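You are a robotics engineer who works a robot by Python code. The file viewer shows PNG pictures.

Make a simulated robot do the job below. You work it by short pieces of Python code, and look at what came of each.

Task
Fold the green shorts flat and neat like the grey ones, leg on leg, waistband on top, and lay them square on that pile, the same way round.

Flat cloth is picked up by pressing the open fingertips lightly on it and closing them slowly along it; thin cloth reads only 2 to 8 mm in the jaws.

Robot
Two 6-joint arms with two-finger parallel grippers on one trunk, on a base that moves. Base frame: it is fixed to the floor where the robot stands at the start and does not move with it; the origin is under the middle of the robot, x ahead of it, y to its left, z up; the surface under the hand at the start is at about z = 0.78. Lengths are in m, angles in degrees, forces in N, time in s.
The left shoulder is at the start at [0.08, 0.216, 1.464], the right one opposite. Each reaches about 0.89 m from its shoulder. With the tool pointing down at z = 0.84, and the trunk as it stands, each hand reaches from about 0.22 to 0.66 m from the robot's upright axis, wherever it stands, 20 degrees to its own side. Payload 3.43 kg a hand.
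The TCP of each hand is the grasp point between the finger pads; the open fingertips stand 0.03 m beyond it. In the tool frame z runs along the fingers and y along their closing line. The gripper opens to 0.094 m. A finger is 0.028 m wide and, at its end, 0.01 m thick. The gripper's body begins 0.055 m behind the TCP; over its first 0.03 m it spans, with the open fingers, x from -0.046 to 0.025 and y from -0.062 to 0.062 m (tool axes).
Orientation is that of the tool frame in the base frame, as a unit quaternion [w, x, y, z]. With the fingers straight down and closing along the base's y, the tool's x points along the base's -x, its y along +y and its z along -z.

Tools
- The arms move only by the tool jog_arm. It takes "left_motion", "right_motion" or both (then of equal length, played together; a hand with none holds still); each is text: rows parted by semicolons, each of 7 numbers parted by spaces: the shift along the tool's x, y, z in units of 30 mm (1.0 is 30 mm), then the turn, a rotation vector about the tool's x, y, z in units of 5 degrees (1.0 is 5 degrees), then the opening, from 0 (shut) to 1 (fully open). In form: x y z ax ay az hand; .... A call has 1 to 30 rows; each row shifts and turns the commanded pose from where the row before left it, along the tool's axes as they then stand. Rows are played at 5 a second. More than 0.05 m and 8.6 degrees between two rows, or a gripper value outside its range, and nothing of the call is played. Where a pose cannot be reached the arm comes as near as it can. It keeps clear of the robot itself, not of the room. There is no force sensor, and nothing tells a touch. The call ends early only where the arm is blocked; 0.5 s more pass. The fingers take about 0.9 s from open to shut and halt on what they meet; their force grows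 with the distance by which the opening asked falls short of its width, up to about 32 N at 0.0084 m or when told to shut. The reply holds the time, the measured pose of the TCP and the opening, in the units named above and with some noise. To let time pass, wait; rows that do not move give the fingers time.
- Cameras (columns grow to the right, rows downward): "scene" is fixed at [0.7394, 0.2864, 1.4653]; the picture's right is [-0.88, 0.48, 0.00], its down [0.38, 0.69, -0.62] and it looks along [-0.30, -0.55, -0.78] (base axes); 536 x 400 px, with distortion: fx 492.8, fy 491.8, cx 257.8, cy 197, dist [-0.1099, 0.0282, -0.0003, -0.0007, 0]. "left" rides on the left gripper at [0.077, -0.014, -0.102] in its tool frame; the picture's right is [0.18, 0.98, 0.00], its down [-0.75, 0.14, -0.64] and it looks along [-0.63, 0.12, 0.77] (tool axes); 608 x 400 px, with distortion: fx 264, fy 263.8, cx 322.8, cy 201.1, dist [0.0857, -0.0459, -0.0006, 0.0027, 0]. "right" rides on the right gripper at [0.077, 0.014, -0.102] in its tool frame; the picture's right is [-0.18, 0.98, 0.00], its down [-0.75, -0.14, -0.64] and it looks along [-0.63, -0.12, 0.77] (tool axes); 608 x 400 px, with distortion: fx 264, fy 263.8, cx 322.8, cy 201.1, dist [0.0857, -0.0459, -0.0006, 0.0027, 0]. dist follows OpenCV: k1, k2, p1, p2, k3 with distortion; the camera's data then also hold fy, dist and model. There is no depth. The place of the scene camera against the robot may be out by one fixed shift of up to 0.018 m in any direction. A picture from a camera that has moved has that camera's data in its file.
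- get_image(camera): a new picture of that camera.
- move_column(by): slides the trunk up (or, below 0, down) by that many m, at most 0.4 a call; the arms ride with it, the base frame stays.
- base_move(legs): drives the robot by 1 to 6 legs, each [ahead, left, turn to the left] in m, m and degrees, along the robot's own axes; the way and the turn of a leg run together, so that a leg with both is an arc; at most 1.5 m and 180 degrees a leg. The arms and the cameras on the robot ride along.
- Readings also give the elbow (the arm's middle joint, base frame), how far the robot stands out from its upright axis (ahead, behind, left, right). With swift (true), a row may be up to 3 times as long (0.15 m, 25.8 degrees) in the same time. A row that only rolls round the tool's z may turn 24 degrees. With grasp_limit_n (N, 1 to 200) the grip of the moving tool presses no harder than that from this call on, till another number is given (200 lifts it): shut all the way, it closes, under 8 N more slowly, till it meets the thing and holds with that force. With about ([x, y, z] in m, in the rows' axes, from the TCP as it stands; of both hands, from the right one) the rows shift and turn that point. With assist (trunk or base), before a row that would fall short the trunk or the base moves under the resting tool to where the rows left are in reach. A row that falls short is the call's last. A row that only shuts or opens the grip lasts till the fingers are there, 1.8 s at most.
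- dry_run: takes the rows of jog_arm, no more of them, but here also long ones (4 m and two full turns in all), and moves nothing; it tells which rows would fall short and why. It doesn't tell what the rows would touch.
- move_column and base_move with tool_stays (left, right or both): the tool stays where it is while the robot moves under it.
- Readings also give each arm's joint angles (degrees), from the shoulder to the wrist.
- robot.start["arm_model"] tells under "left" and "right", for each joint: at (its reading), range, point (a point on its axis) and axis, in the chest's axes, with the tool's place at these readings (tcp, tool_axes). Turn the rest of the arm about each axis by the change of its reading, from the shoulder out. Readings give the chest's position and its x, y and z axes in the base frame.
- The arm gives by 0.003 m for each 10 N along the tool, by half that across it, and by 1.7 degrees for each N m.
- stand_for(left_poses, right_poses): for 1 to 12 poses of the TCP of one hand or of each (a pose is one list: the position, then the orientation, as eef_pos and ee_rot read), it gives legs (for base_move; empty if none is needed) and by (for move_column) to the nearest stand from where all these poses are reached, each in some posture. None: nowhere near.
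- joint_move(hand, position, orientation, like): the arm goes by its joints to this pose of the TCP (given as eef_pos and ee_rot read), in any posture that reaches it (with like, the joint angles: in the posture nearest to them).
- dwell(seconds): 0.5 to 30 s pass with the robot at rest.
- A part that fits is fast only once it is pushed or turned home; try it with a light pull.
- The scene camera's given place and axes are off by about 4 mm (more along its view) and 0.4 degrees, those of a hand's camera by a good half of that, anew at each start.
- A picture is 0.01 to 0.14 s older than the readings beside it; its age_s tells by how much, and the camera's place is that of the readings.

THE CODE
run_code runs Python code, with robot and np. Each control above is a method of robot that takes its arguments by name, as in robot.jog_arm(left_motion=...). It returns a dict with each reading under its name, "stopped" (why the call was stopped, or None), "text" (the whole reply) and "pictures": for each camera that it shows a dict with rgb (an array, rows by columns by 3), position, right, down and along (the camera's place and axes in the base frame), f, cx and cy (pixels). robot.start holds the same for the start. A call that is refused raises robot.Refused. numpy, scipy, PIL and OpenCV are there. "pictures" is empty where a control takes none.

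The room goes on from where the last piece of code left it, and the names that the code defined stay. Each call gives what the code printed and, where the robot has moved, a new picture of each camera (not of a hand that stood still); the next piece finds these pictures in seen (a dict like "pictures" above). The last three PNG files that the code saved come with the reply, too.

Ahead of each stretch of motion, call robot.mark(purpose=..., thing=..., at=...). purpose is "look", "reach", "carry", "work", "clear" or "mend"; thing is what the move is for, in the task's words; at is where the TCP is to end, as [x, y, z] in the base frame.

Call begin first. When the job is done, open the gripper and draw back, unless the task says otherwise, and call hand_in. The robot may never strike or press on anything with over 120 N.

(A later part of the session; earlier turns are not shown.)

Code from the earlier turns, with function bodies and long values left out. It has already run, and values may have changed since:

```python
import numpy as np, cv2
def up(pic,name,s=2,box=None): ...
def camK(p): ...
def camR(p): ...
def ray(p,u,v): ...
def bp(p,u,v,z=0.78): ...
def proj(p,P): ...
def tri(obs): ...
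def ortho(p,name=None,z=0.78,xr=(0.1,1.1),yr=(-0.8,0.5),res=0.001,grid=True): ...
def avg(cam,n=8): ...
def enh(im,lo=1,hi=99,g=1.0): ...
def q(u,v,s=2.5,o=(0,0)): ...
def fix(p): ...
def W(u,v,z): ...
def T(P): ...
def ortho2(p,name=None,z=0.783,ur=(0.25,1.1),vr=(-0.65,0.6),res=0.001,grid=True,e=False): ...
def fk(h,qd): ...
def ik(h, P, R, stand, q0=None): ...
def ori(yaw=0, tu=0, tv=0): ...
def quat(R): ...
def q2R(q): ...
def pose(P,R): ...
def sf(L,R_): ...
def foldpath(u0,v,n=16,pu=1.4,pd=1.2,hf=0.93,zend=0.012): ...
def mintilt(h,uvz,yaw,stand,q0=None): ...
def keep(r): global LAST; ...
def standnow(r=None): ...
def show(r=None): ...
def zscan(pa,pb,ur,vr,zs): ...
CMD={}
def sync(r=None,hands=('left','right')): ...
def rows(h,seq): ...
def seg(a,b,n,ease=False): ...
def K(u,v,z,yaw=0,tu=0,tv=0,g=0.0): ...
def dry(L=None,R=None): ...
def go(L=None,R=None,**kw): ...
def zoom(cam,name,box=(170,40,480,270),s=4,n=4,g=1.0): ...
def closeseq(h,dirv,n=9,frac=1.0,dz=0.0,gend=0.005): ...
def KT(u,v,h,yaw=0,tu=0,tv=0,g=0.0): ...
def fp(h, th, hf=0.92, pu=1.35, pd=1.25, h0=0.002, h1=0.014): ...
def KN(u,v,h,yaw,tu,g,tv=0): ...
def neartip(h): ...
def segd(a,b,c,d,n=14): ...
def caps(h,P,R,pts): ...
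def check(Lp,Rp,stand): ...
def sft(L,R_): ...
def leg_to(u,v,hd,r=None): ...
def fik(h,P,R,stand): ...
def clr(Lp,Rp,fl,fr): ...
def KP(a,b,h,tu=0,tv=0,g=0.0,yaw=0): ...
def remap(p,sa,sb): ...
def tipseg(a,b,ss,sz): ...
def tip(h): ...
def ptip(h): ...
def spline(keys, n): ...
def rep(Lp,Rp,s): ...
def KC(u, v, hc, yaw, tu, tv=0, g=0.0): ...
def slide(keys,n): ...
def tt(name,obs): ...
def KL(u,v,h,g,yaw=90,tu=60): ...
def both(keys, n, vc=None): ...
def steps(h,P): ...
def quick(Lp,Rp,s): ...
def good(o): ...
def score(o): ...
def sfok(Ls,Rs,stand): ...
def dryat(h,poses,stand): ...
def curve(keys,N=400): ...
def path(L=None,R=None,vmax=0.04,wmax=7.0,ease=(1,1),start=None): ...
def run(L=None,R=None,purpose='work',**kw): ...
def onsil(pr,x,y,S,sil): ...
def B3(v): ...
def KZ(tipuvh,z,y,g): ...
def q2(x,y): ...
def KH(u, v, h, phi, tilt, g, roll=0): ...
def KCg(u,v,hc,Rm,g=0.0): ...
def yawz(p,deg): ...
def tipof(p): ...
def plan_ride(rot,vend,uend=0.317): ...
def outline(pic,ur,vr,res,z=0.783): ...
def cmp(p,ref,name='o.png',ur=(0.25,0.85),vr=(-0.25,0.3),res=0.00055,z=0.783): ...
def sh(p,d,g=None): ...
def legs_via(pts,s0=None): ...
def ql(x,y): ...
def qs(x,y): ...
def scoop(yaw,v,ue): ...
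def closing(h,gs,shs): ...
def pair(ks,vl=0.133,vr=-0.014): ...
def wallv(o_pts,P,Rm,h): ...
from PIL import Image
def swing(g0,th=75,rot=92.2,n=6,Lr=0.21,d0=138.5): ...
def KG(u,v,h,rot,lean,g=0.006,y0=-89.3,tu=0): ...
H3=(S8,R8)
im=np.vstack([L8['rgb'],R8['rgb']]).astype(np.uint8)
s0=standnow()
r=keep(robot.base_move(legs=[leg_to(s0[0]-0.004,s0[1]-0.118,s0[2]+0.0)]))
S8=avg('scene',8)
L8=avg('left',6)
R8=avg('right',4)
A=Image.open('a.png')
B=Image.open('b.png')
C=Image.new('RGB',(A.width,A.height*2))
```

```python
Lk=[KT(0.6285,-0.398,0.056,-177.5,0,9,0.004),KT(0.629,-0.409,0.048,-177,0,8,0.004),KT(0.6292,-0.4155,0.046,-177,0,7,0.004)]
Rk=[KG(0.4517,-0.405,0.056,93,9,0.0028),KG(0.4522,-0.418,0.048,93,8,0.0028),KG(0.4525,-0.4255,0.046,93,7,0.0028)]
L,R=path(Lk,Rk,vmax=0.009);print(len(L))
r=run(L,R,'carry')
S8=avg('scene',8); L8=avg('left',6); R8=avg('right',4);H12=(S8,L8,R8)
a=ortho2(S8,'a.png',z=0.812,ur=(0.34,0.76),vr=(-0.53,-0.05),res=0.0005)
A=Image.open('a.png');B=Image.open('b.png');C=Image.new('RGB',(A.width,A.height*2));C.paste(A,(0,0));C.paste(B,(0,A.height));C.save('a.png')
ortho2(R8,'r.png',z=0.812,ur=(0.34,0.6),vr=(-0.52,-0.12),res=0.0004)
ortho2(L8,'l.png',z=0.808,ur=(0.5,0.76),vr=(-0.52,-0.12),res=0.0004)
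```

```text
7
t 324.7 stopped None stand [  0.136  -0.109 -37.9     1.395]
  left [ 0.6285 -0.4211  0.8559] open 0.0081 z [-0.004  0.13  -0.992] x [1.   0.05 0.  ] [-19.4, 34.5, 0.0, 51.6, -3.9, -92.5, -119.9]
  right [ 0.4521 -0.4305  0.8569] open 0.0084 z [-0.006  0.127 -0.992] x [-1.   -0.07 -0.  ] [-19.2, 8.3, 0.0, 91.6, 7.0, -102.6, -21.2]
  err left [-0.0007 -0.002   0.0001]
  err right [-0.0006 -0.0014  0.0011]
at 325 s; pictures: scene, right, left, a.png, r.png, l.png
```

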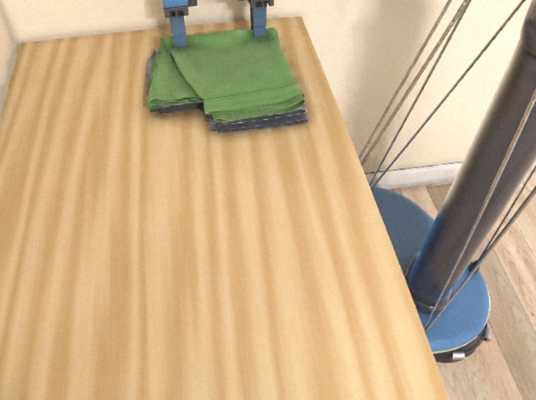

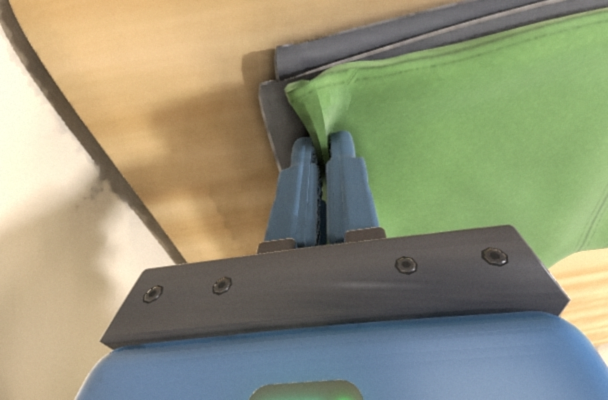

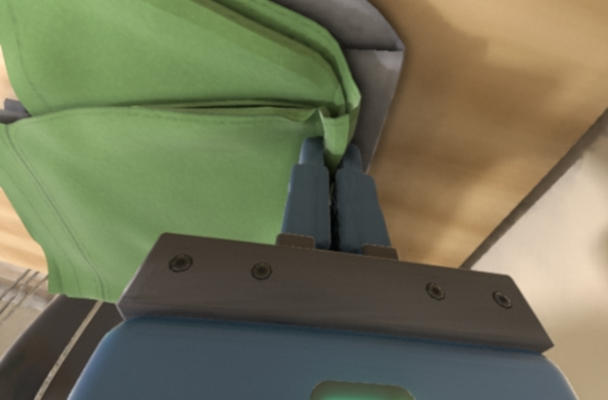

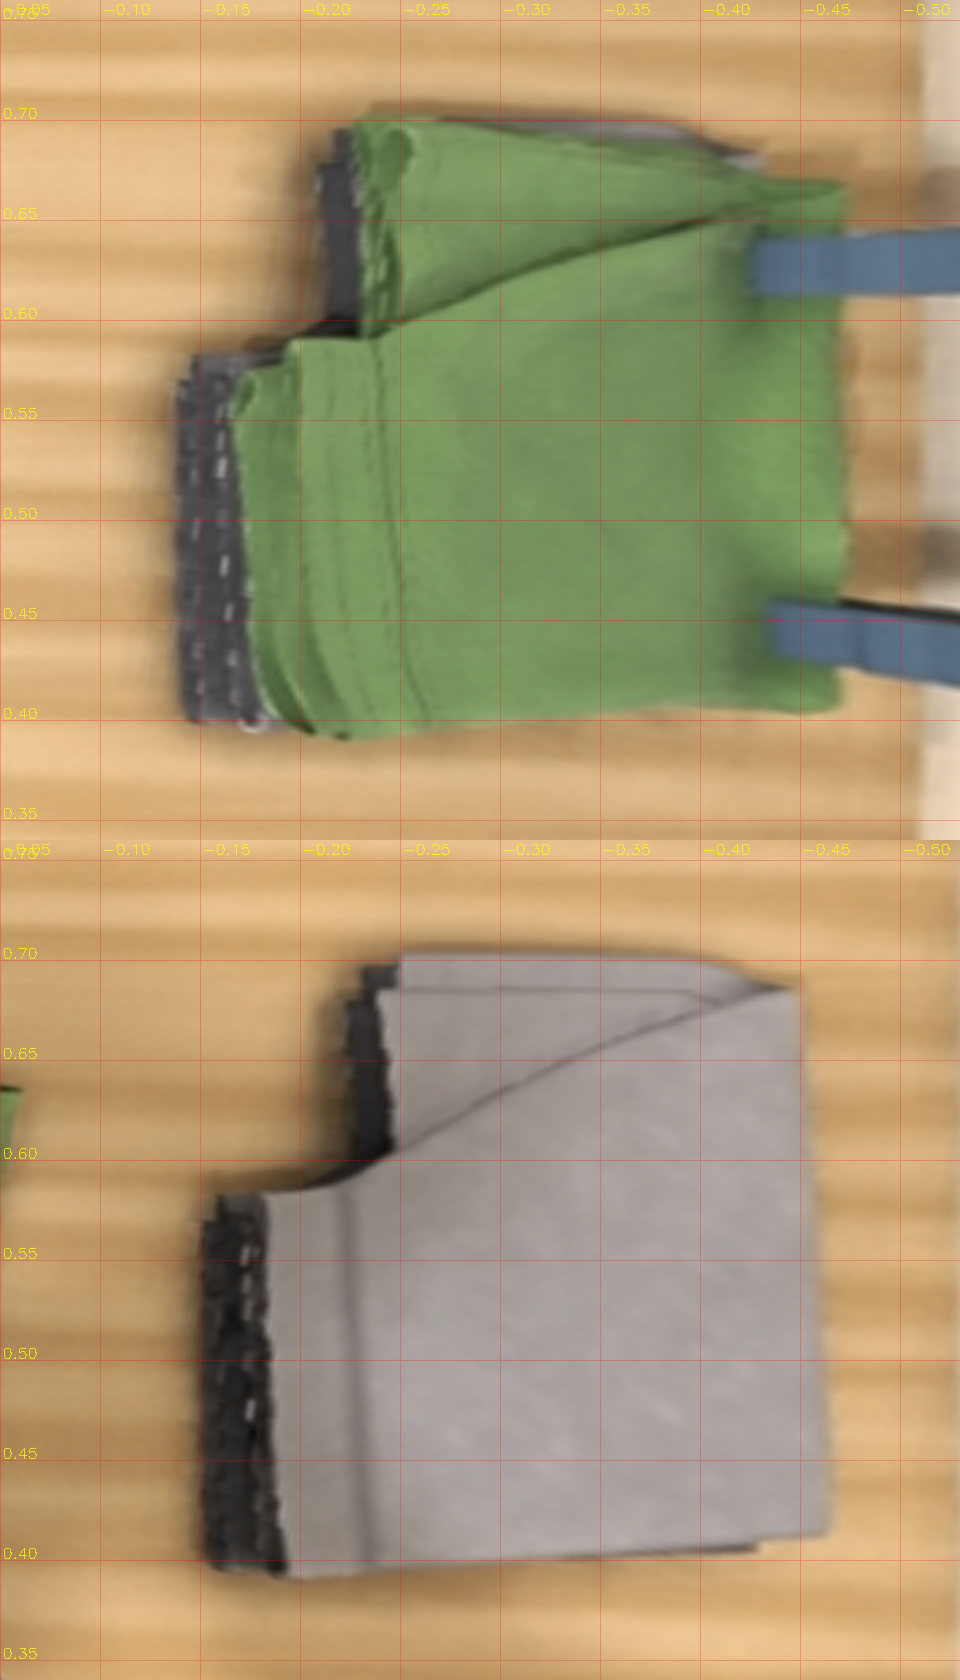

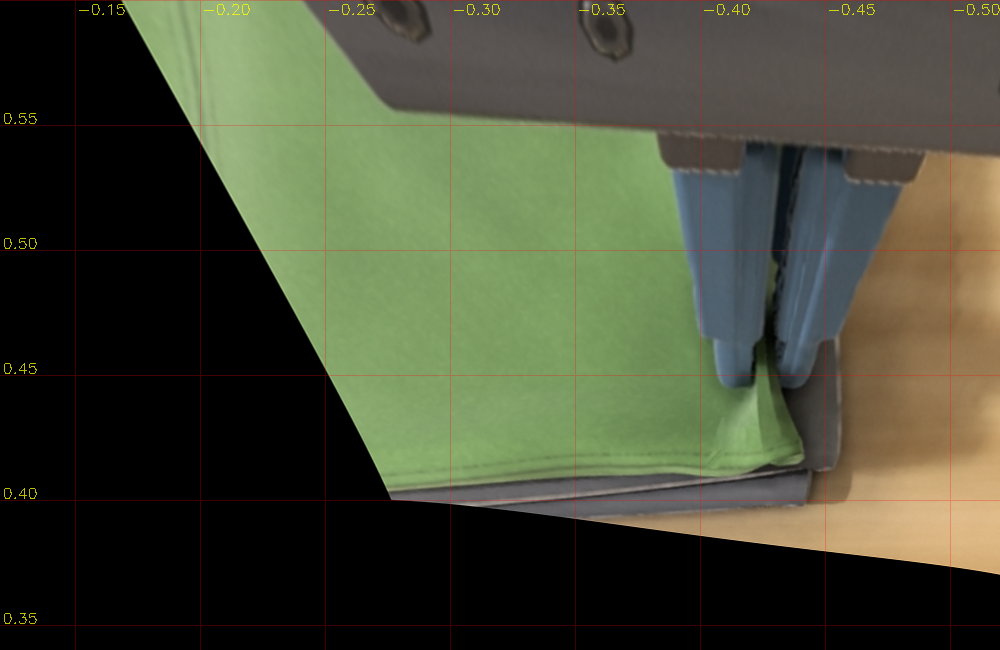

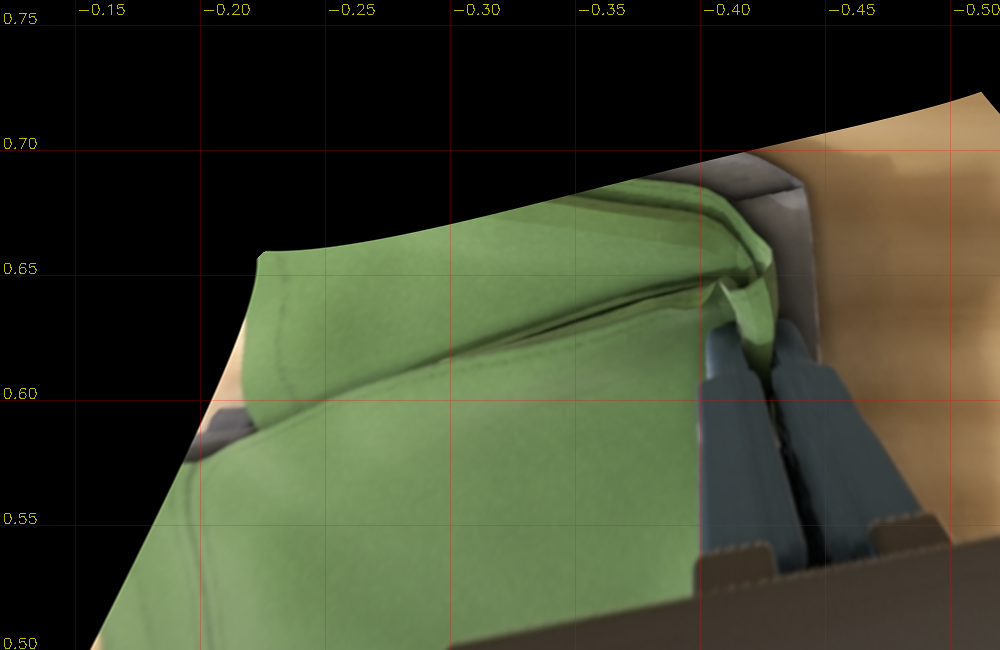

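```python
zoom('scene','s.png',(130,15,325,145),6,12)
up(H3[0],'g.png',6,(130,15,325,145))
zoom('left','l.png',(0,60,200,330),4,8)
```

```text
at 325 s; pictures: s.png, g.png, l.png
```

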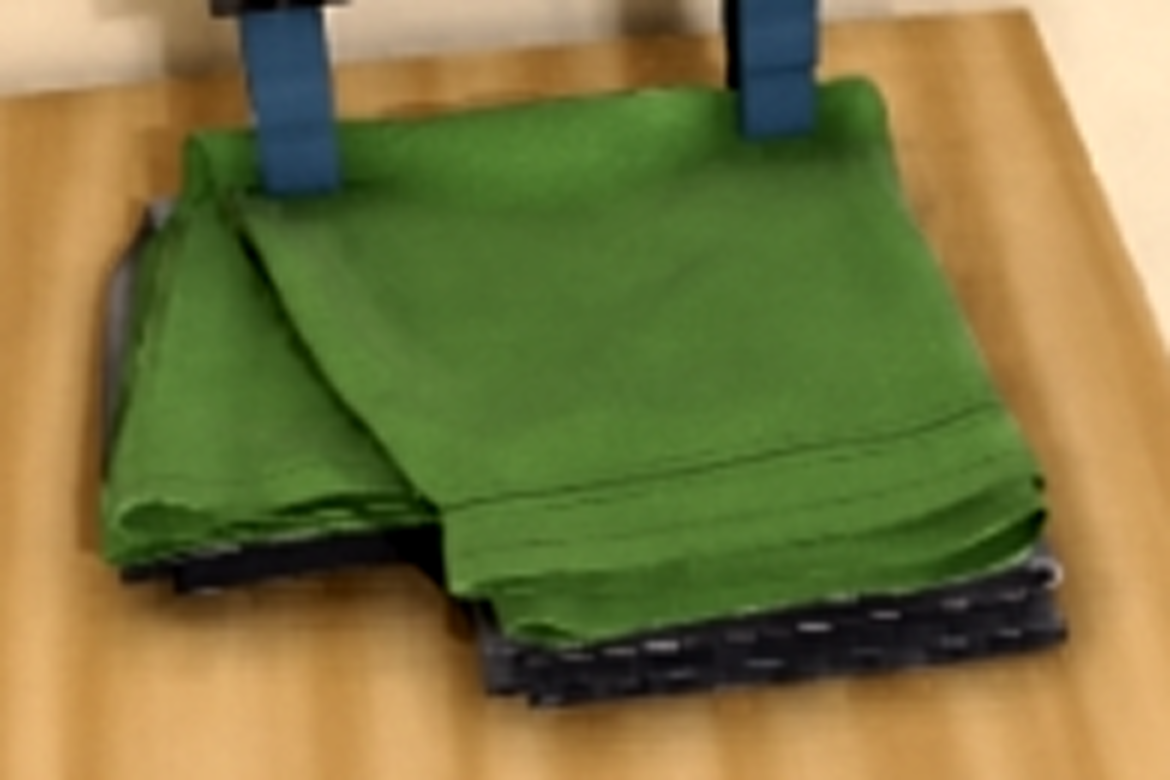

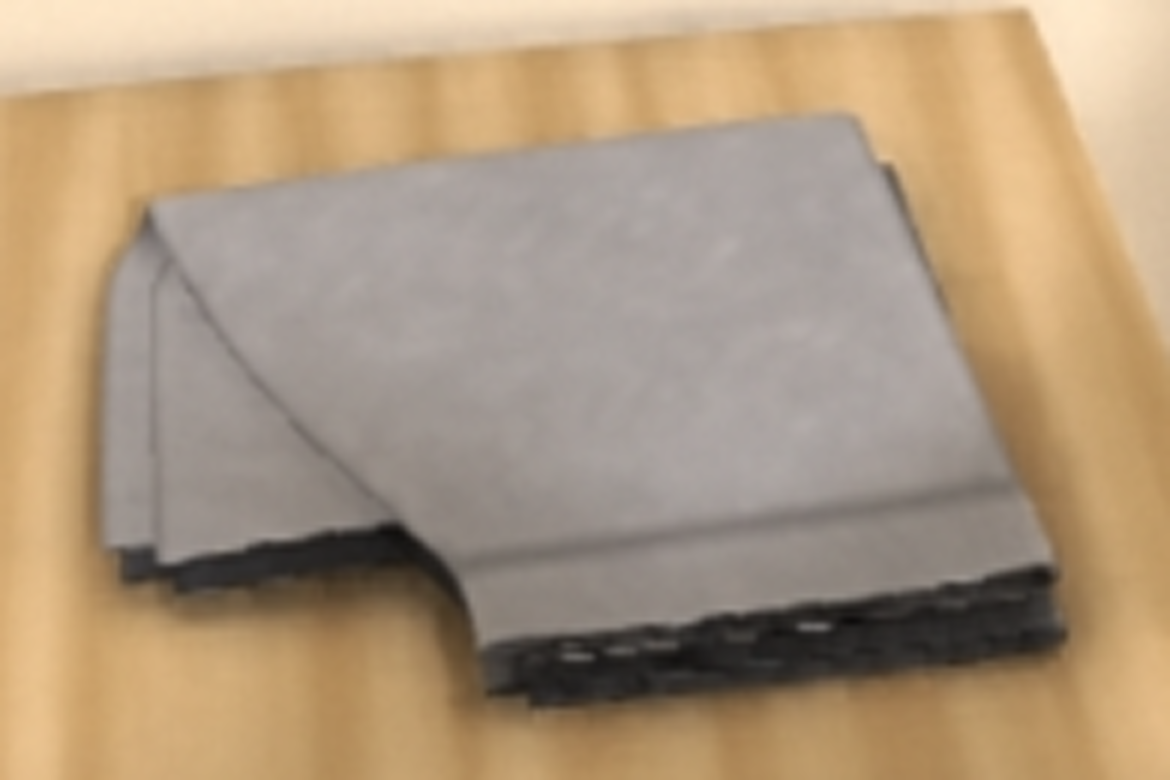

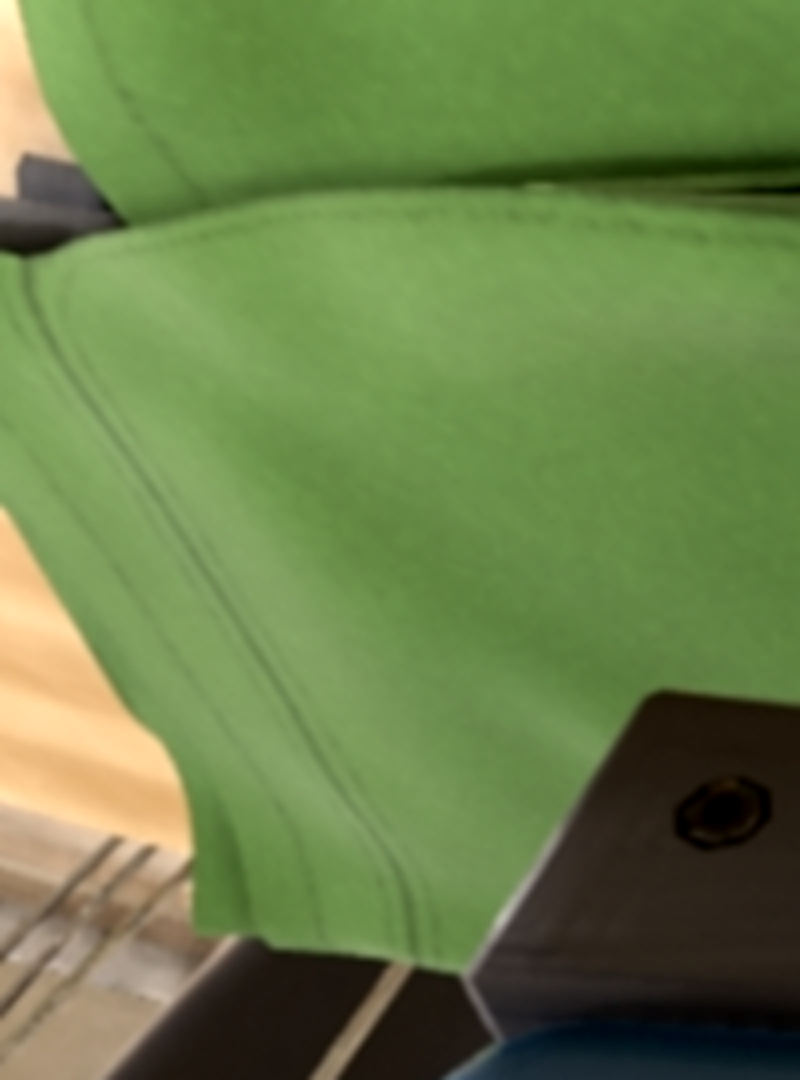

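```python
S12=avg('scene',12);L12=avg('left',8)
def sq(x,y): return (130+(x+.5)/6-.5,15+(y+.5)/6-.5)
def lq(x,y): return ((x+.5)/4-.5,60+(y+.5)/4-.5)
tt('waist near top',[(S12,*sq(1040,478)),(L12,*lq(270,945))])
tt('waist near inner',[(S12,*sq(1046,512)),(L12,*lq(198,932))])
tt('band seam near',[(S12,*sq(1002,403)),(L12,*lq(414,962))])
tt('band seam far',[(S12,*sq(440,510)),(L12,*lq(28,258))])
```

```text
waist near top [ 0.3986 -0.2072  0.059 ] [0.0035 0.0035]
waist near inner [ 0.4    -0.1902  0.06  ] [0.0027 0.0027]
band seam near [ 0.4043 -0.2449  0.0588] [0.0052 0.0052]
band seam far [ 0.5927 -0.2322  0.0517] [0.0022 0.0022]
at 325 s; pictures: none, as the robot has not moved
```

```python
Ls=[];Rs=[]
gs=[0.014,0.022,0.030,0.037,0.040,0.040,0.040]
gl=[0.008,0.008]+gs
for i,g in enumerate(gs):
    ge=0.5*(gl[i]+gl[i+1]);d=(ge-0.008)/2;f=d/0.016
    Ls.append(KT(0.6292+0.05*d,-0.4155-d,0.046+0.002*f,-177,0,7-3*f,g))
    Rs.append(KG(0.4525+0.06*d,-0.4255-d,0.0465+0.002*f,93,7-3*f,g))
L2,R2=path([KT(0.630,-0.430,0.072,-177,0,4,0.04),KT(0.632,-0.41,0.115,-177,4,2,0.04)],[KG(0.4535,-0.440,0.072,93,4,0.04),KG(0.455,-0.42,0.115,93,2,0.04,tu=4)],vmax=0.025,ease=(1,1),start={'left':Ls[-1],'right':Rs[-1]})
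L=Ls+L2;R=Rs+R2;print(len(L))
rep(L[-1],R[-1],standnow())
r=run(L,R,'clear')
S8=avg('scene',8); L8=avg('left',6); R8=avg('right',6);H13=(S8,L8,R8)
zoom('scene','s.png',(130,15,325,145),6,12)
im=np.vstack([L8['rgb'],R8['rgb']]).astype(np.uint8)
Image.fromarray(im).resize((608*2,800*2)).save('h.png')
```

```text
12
True 0.056 [ -19.   27.    0.   77.   -5. -103. -122.] [ -23.    7.    0.  106.    3. -110.  -18.] elb [ 0.44 -0.15  1.09] [ 0.14 -0.35  1.04]
t 328.4 stopped None stand [  0.136  -0.109 -37.9     1.395]
  left [ 0.6293 -0.4133  0.9234] open 0.0405 z [ 0.067  0.04  -0.997] x [1.   0.05 0.07] [-19.1, 27.9, 0.0, 75.2, -4.7, -102.9, -121.2]
  right [ 0.4528 -0.4239  0.9242] open 0.0399 z [ 0.07   0.037 -0.997] x [-1.   -0.07 -0.07] [-22.1, 6.7, 0.0, 106.1, 3.3, -109.6, -18.4]
  err left [-0.0006 -0.0022 -0.0015]
  err right [-0.0002 -0.0029 -0.0007]
at 328 s; pictures: scene, right, left, s.png, h.png
```

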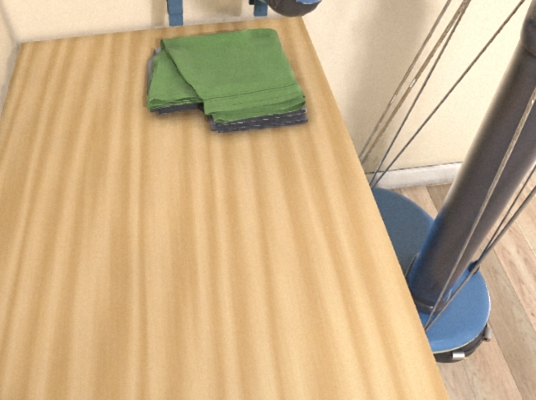

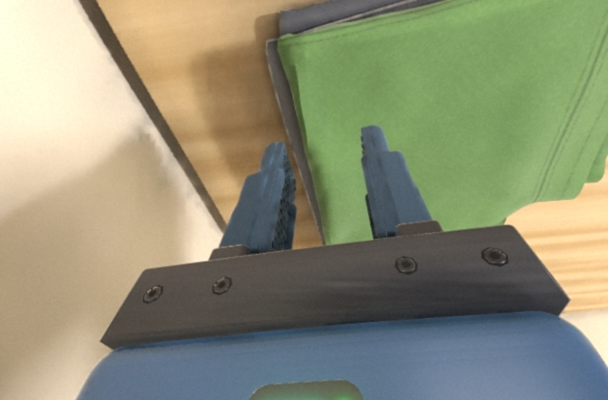

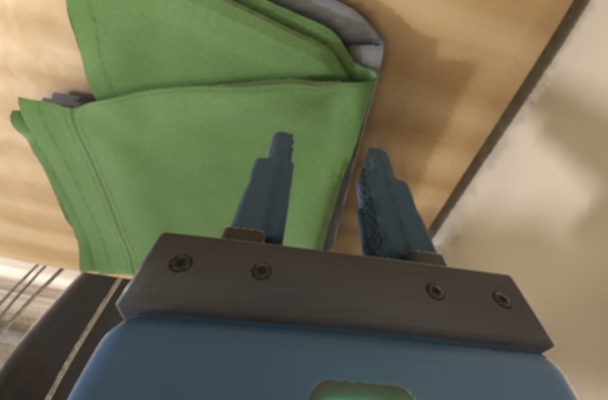

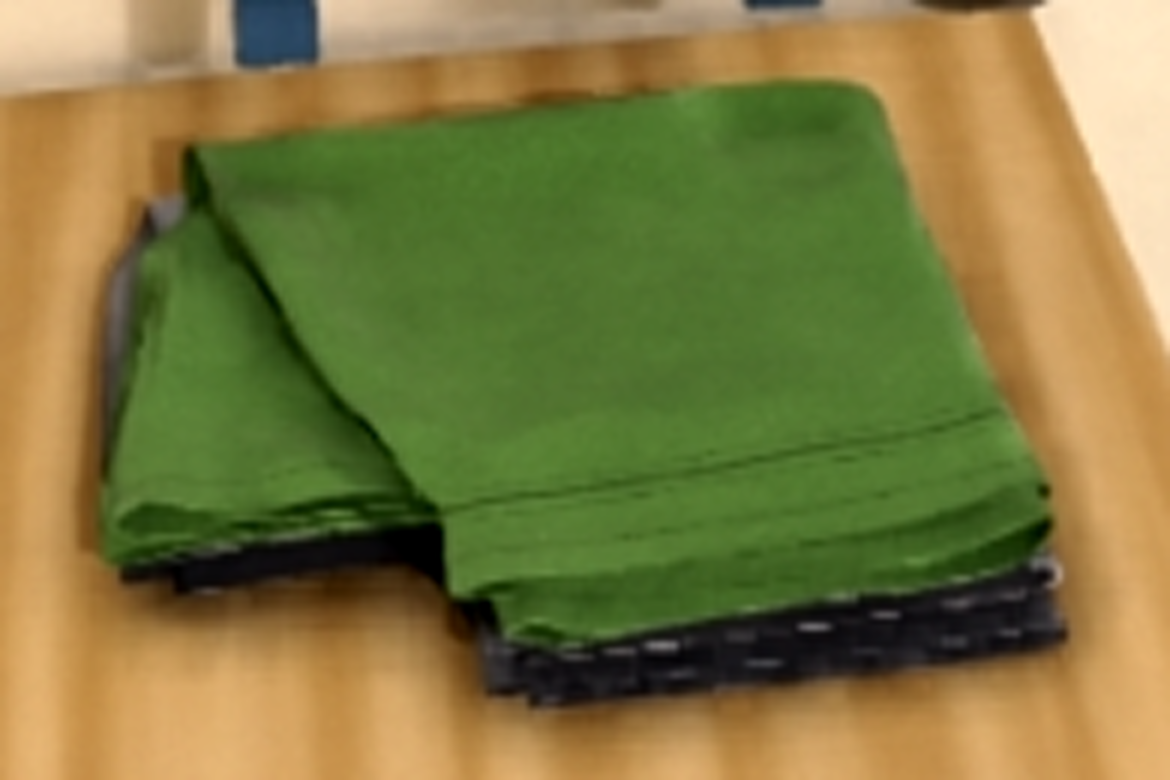

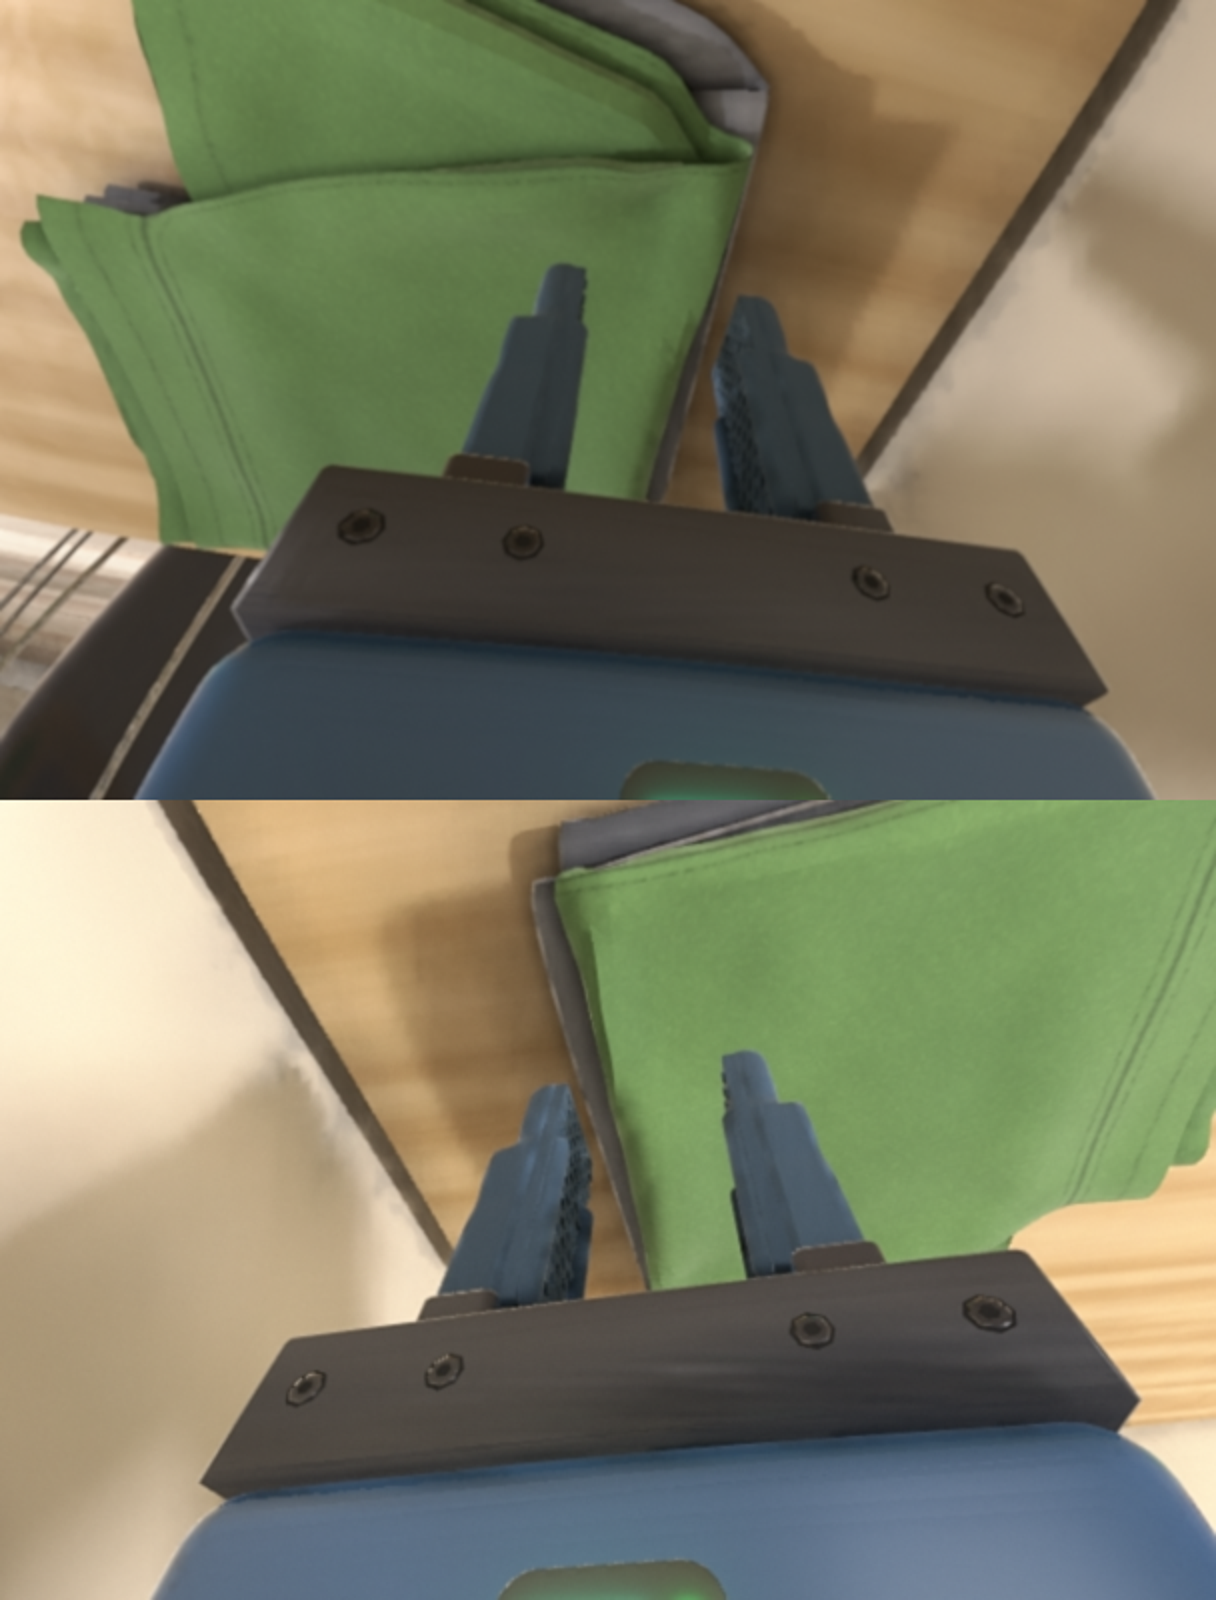

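```python
S13=avg('scene',12);L13=avg('left',10);R13=avg('right',10)
zoom('left','l.png',(0,0,400,290),3,8)
zoom('right','r.png',(240,0,608,260),3,8)
a=ortho2(S13,'a.png',z=0.82,ur=(0.34,0.76),vr=(-0.53,-0.09),res=0.0005)
b=ortho2(H3[0],'b.png',z=0.803,ur=(0.34,0.76),vr=(-0.53,-0.09),res=0.0005)
A=Image.open('a.png');B=Image.open('b.png');C=Image.new('RGB',(A.width*2,A.height));C.paste(A,(0,0));C.paste(B,(A.width,0));C.save('c.png')
import os;os.remove('a.png');os.remove('b.png')
```

```text
at 328 s; pictures: l.png, r.png, c.png
```

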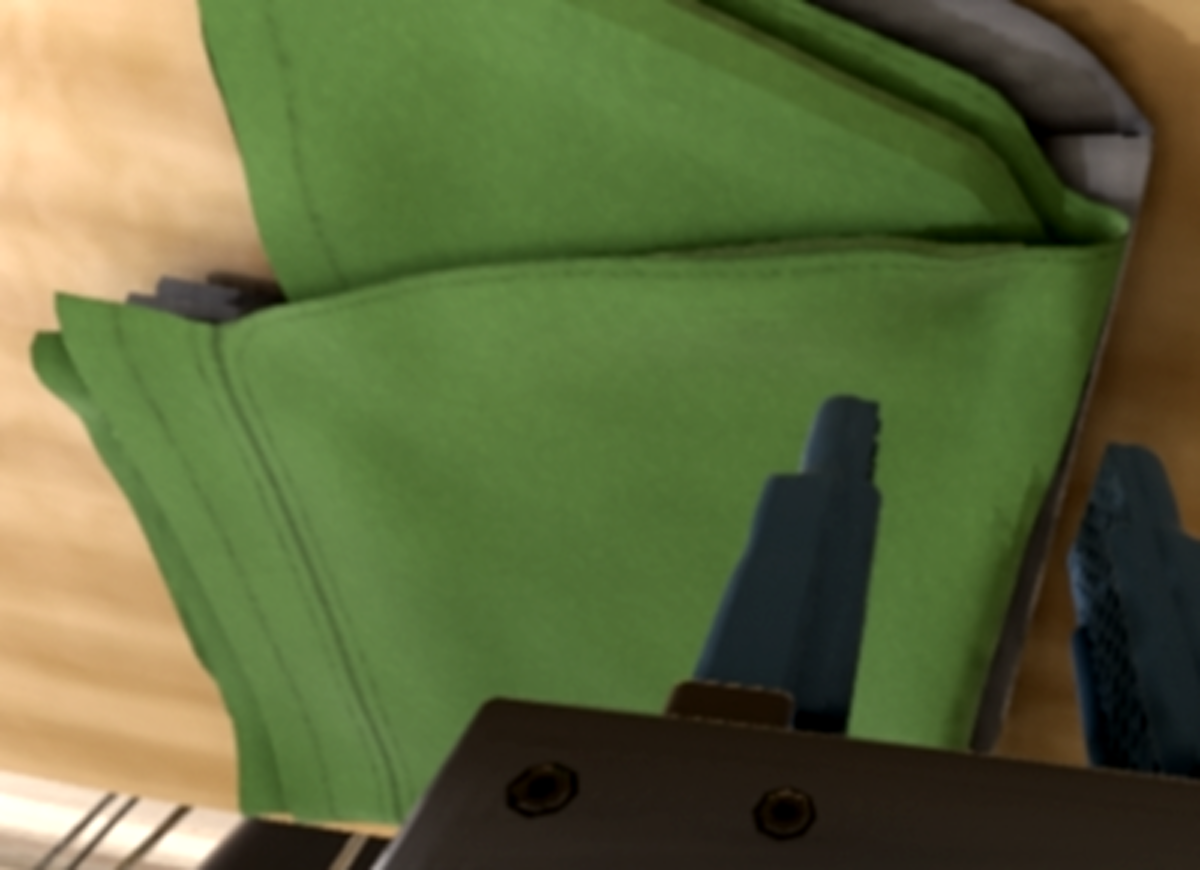

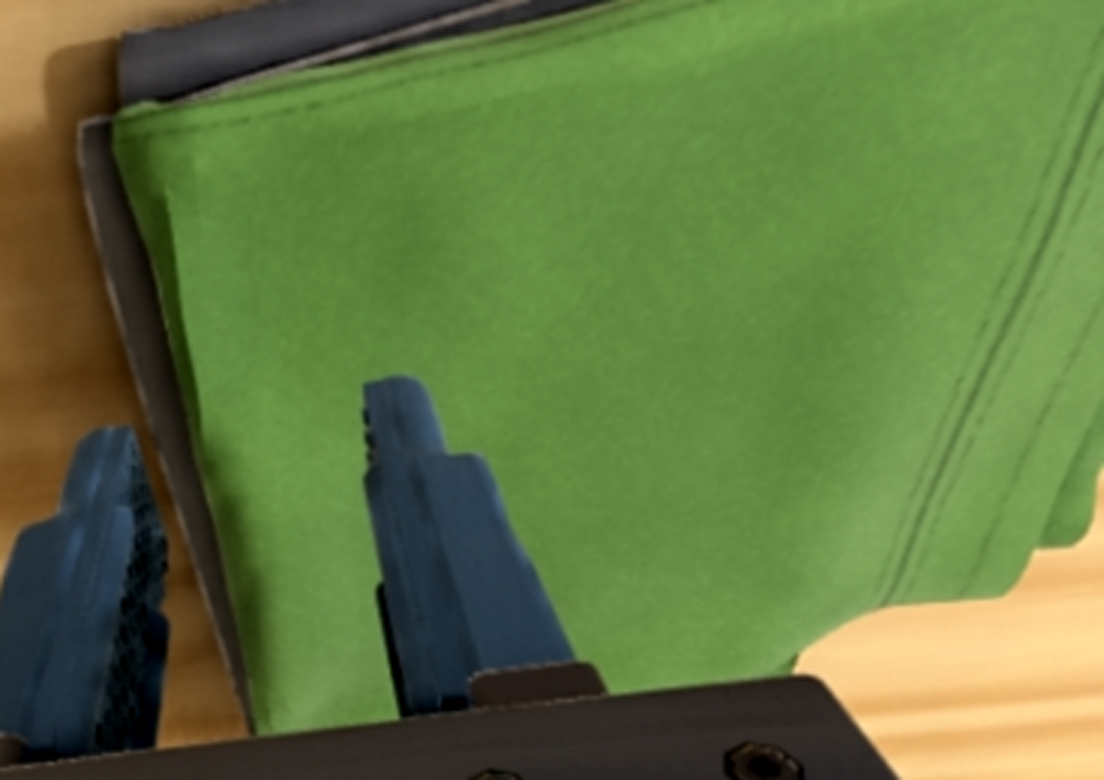

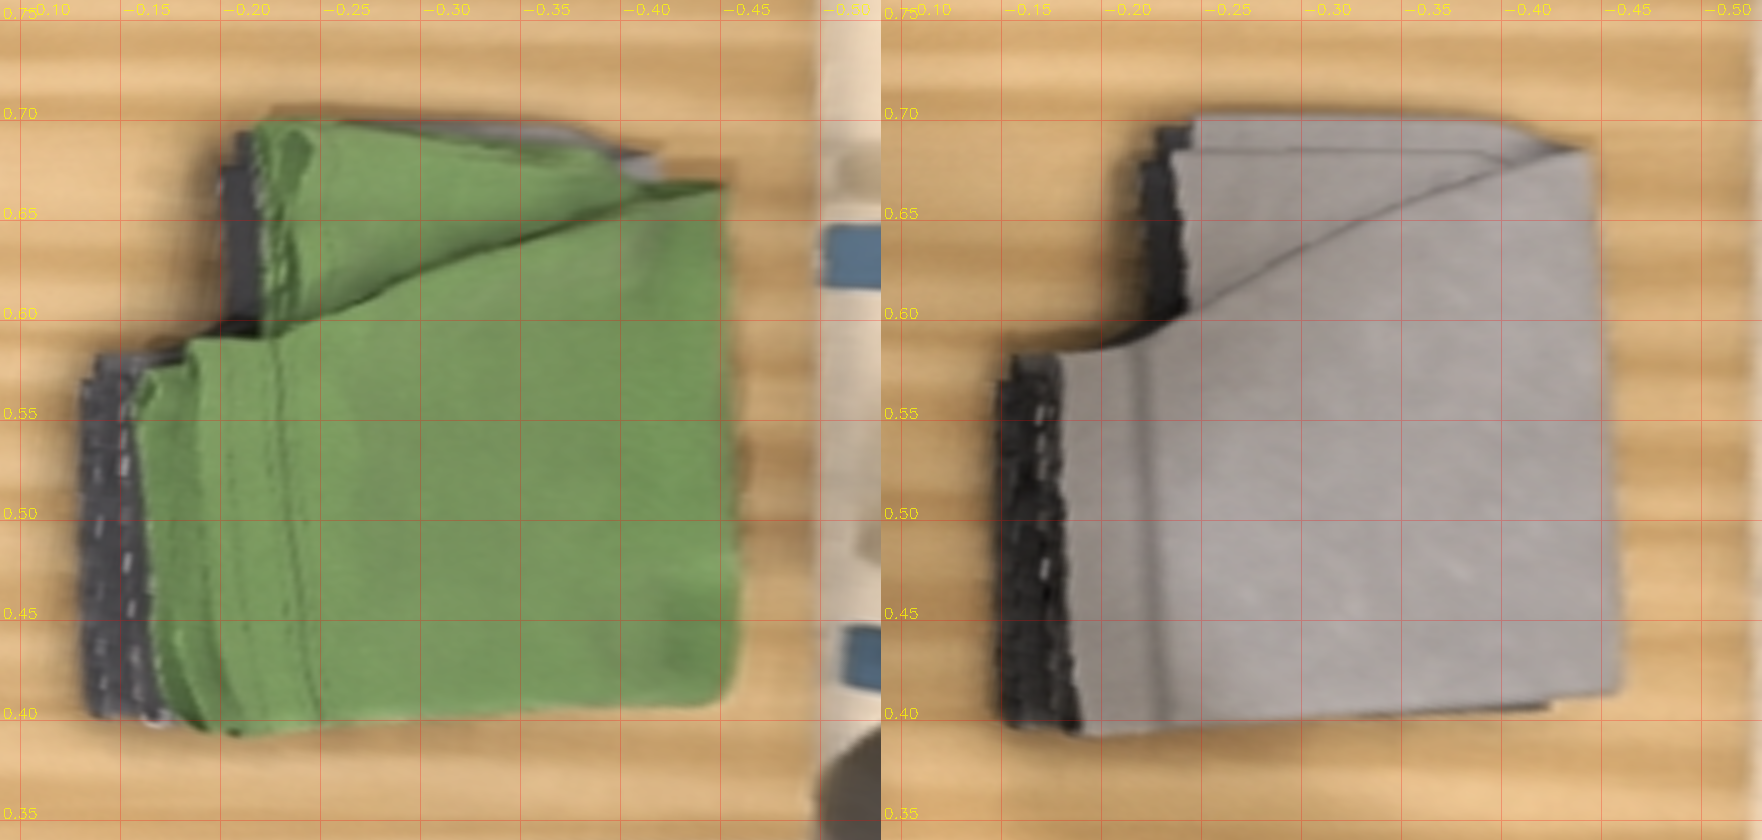

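```python
def l3(x,y): return ((x+.5)/3-.5,(y+.5)/3-.5)
def r3(x,y): return (240+(x+.5)/3-.5,(y+.5)/3-.5)
tt('band seam far LR',[(L13,*l3(218,324)),(R13,*r3(884,606))])
tt('band seam far LS',[(L13,*l3(218,324)),(S13,*sq(440,510))])
tt('band seam far RS',[(R13,*r3(884,606)),(S13,*sq(440,510))])
tt('waist far top',[(L13,*l3(56,294)),(S13,*sq(452,595))])
tt('waist near inner',[(L13,*l3(242,814)),(S13,*sq(1052,520))])
tt('band seam near',[(L13,*l3(402,820)),(S13,*sq(1002,407))])
tt('fold far',[(L13,*l3(1128,232)),(S13,*sq(188,150))])
tt('fold far top',[(L13,*l3(1095,246)),(S13,*sq(197,150))])
tt('fold near',[(R13,*r3(150,104)),(S13,*sq(880,100))])
tt('grey fold far',[(L13,*l3(1148,132)),(S13,*sq(148,208))])
tt('grey fold near',[(R13,*r3(82,124)),(H3[0],*sq(855,117))])
```

```text
band seam far LR [ 0.5886 -0.2192  0.0451] [0.0033 0.0033]
band seam far LS [ 0.5925 -0.2306  0.0534] [0.0018 0.0018]
band seam far RS [ 0.5866 -0.2245  0.0551] [0.0054 0.0054]
waist far top [ 0.5912 -0.1906  0.0523] [0.001 0.001]
waist near inner [ 0.3981 -0.1895  0.0574] [0.0025 0.0025]
band seam near [ 0.4045 -0.2459  0.057 ] [0.0052 0.0052]
fold far [ 0.6683 -0.4365  0.0639] [0.0016 0.0016]
fold far top [ 0.6647 -0.43    0.0677] [0.0016 0.0016]
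fold near [ 0.4075 -0.4348  0.0595] [0.0018 0.0018]
grey fold far [ 0.6858 -0.438   0.0401] [0.0006 0.0006]
grey fold near [ 0.4134 -0.4518  0.0415] [0.0022 0.0022]
at 328 s; pictures: none, as the robot has not moved
```

```python
Lk=[KT(0.635,-0.35,0.175,-177,10,-9,0.07),KT(0.63,-0.265,0.225,-177,17,-19,0.094)]
Rk=[KG(0.455,-0.385,0.175,93,0,0.07,tu=16),KG(0.445,-0.335,0.225,93,0,0.094,tu=29)]
L,R=path(Lk,Rk,vmax=0.035);print(len(L))
for i in (len(L)//2,-1): rep(L[i],R[i],standnow())
r=run(L,R,'clear')
if r is not None:
    zoom('scene','s.png',(130,15,325,145),6,12)
```

```text
8
True 0.09 [ -11.   10.    0.  116.   -1. -108. -128.] [ -30.   -1.    0.  129.    3. -106.  -10.] elb [ 0.4  -0.06  1.04] [ 0.1  -0.33  1.03]
True 0.112 [  -4.    1.    0.  130.    2. -107. -131.] [ -36.   -6.    0.  137.    1. -102.   -5.] elb [ 0.37 -0.02  1.03] [ 0.07 -0.33  1.03]
t 330.5 stopped None stand [  0.136  -0.109 -37.9     1.395]
  left [ 0.6207 -0.2582  1.0313] open 0.0939 z [ 0.292 -0.312 -0.904] x [0.96 0.14 0.26] [-4.3, 1.7, 0.0, 129.8, 2.1, -106.4, -131.0]
  right [ 0.4298 -0.3379  1.0311] open 0.0939 z [ 0.486 -0.    -0.874] x [-0.87 -0.06 -0.49] [-35.4, -5.9, 0.0, 136.8, 1.2, -101.8, -5.3]
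  err left [-0.0005 -0.0025 -0.0008]
  err right [-0.0007 -0.0029 -0.0001]
at 330 s; pictures: scene, right, left, s.png
```

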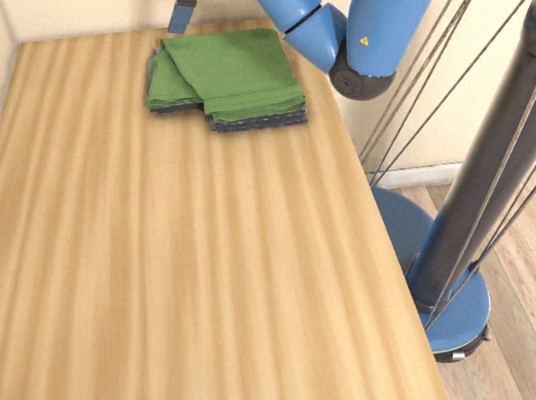

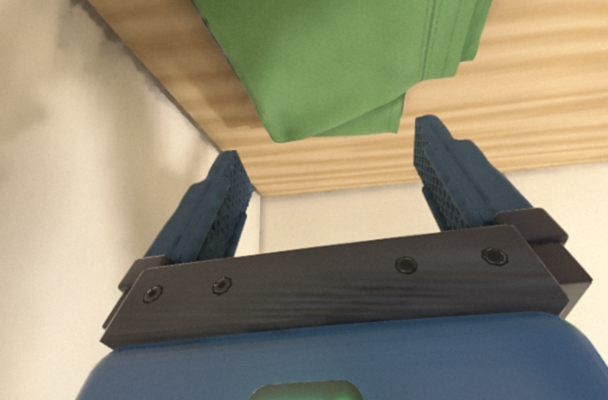

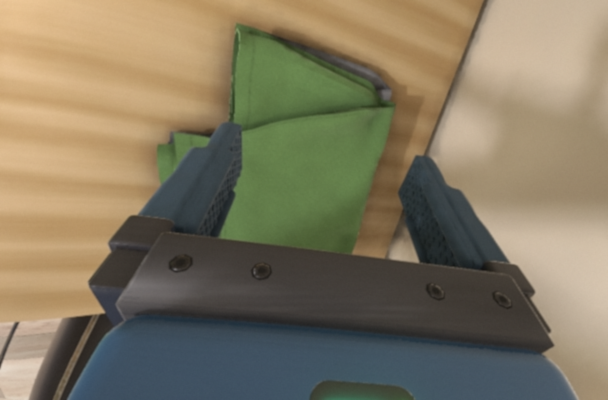

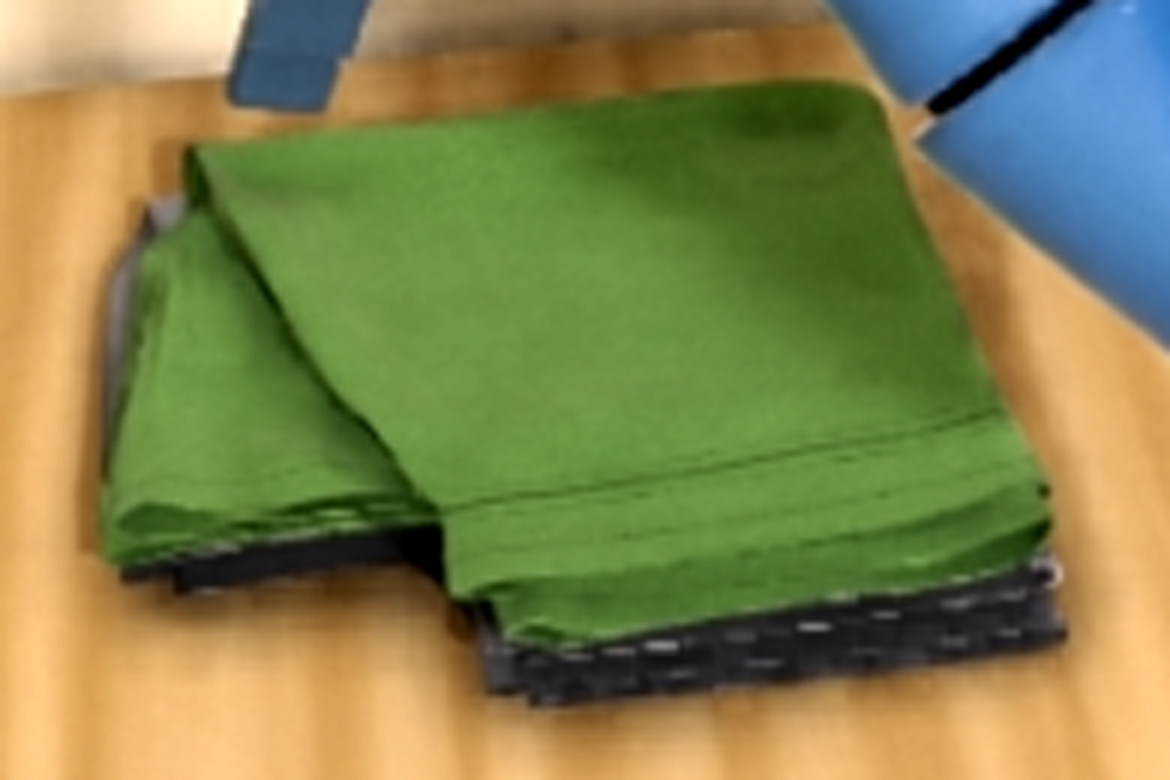

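Request:
hand_in()

```text
Handed in.
```

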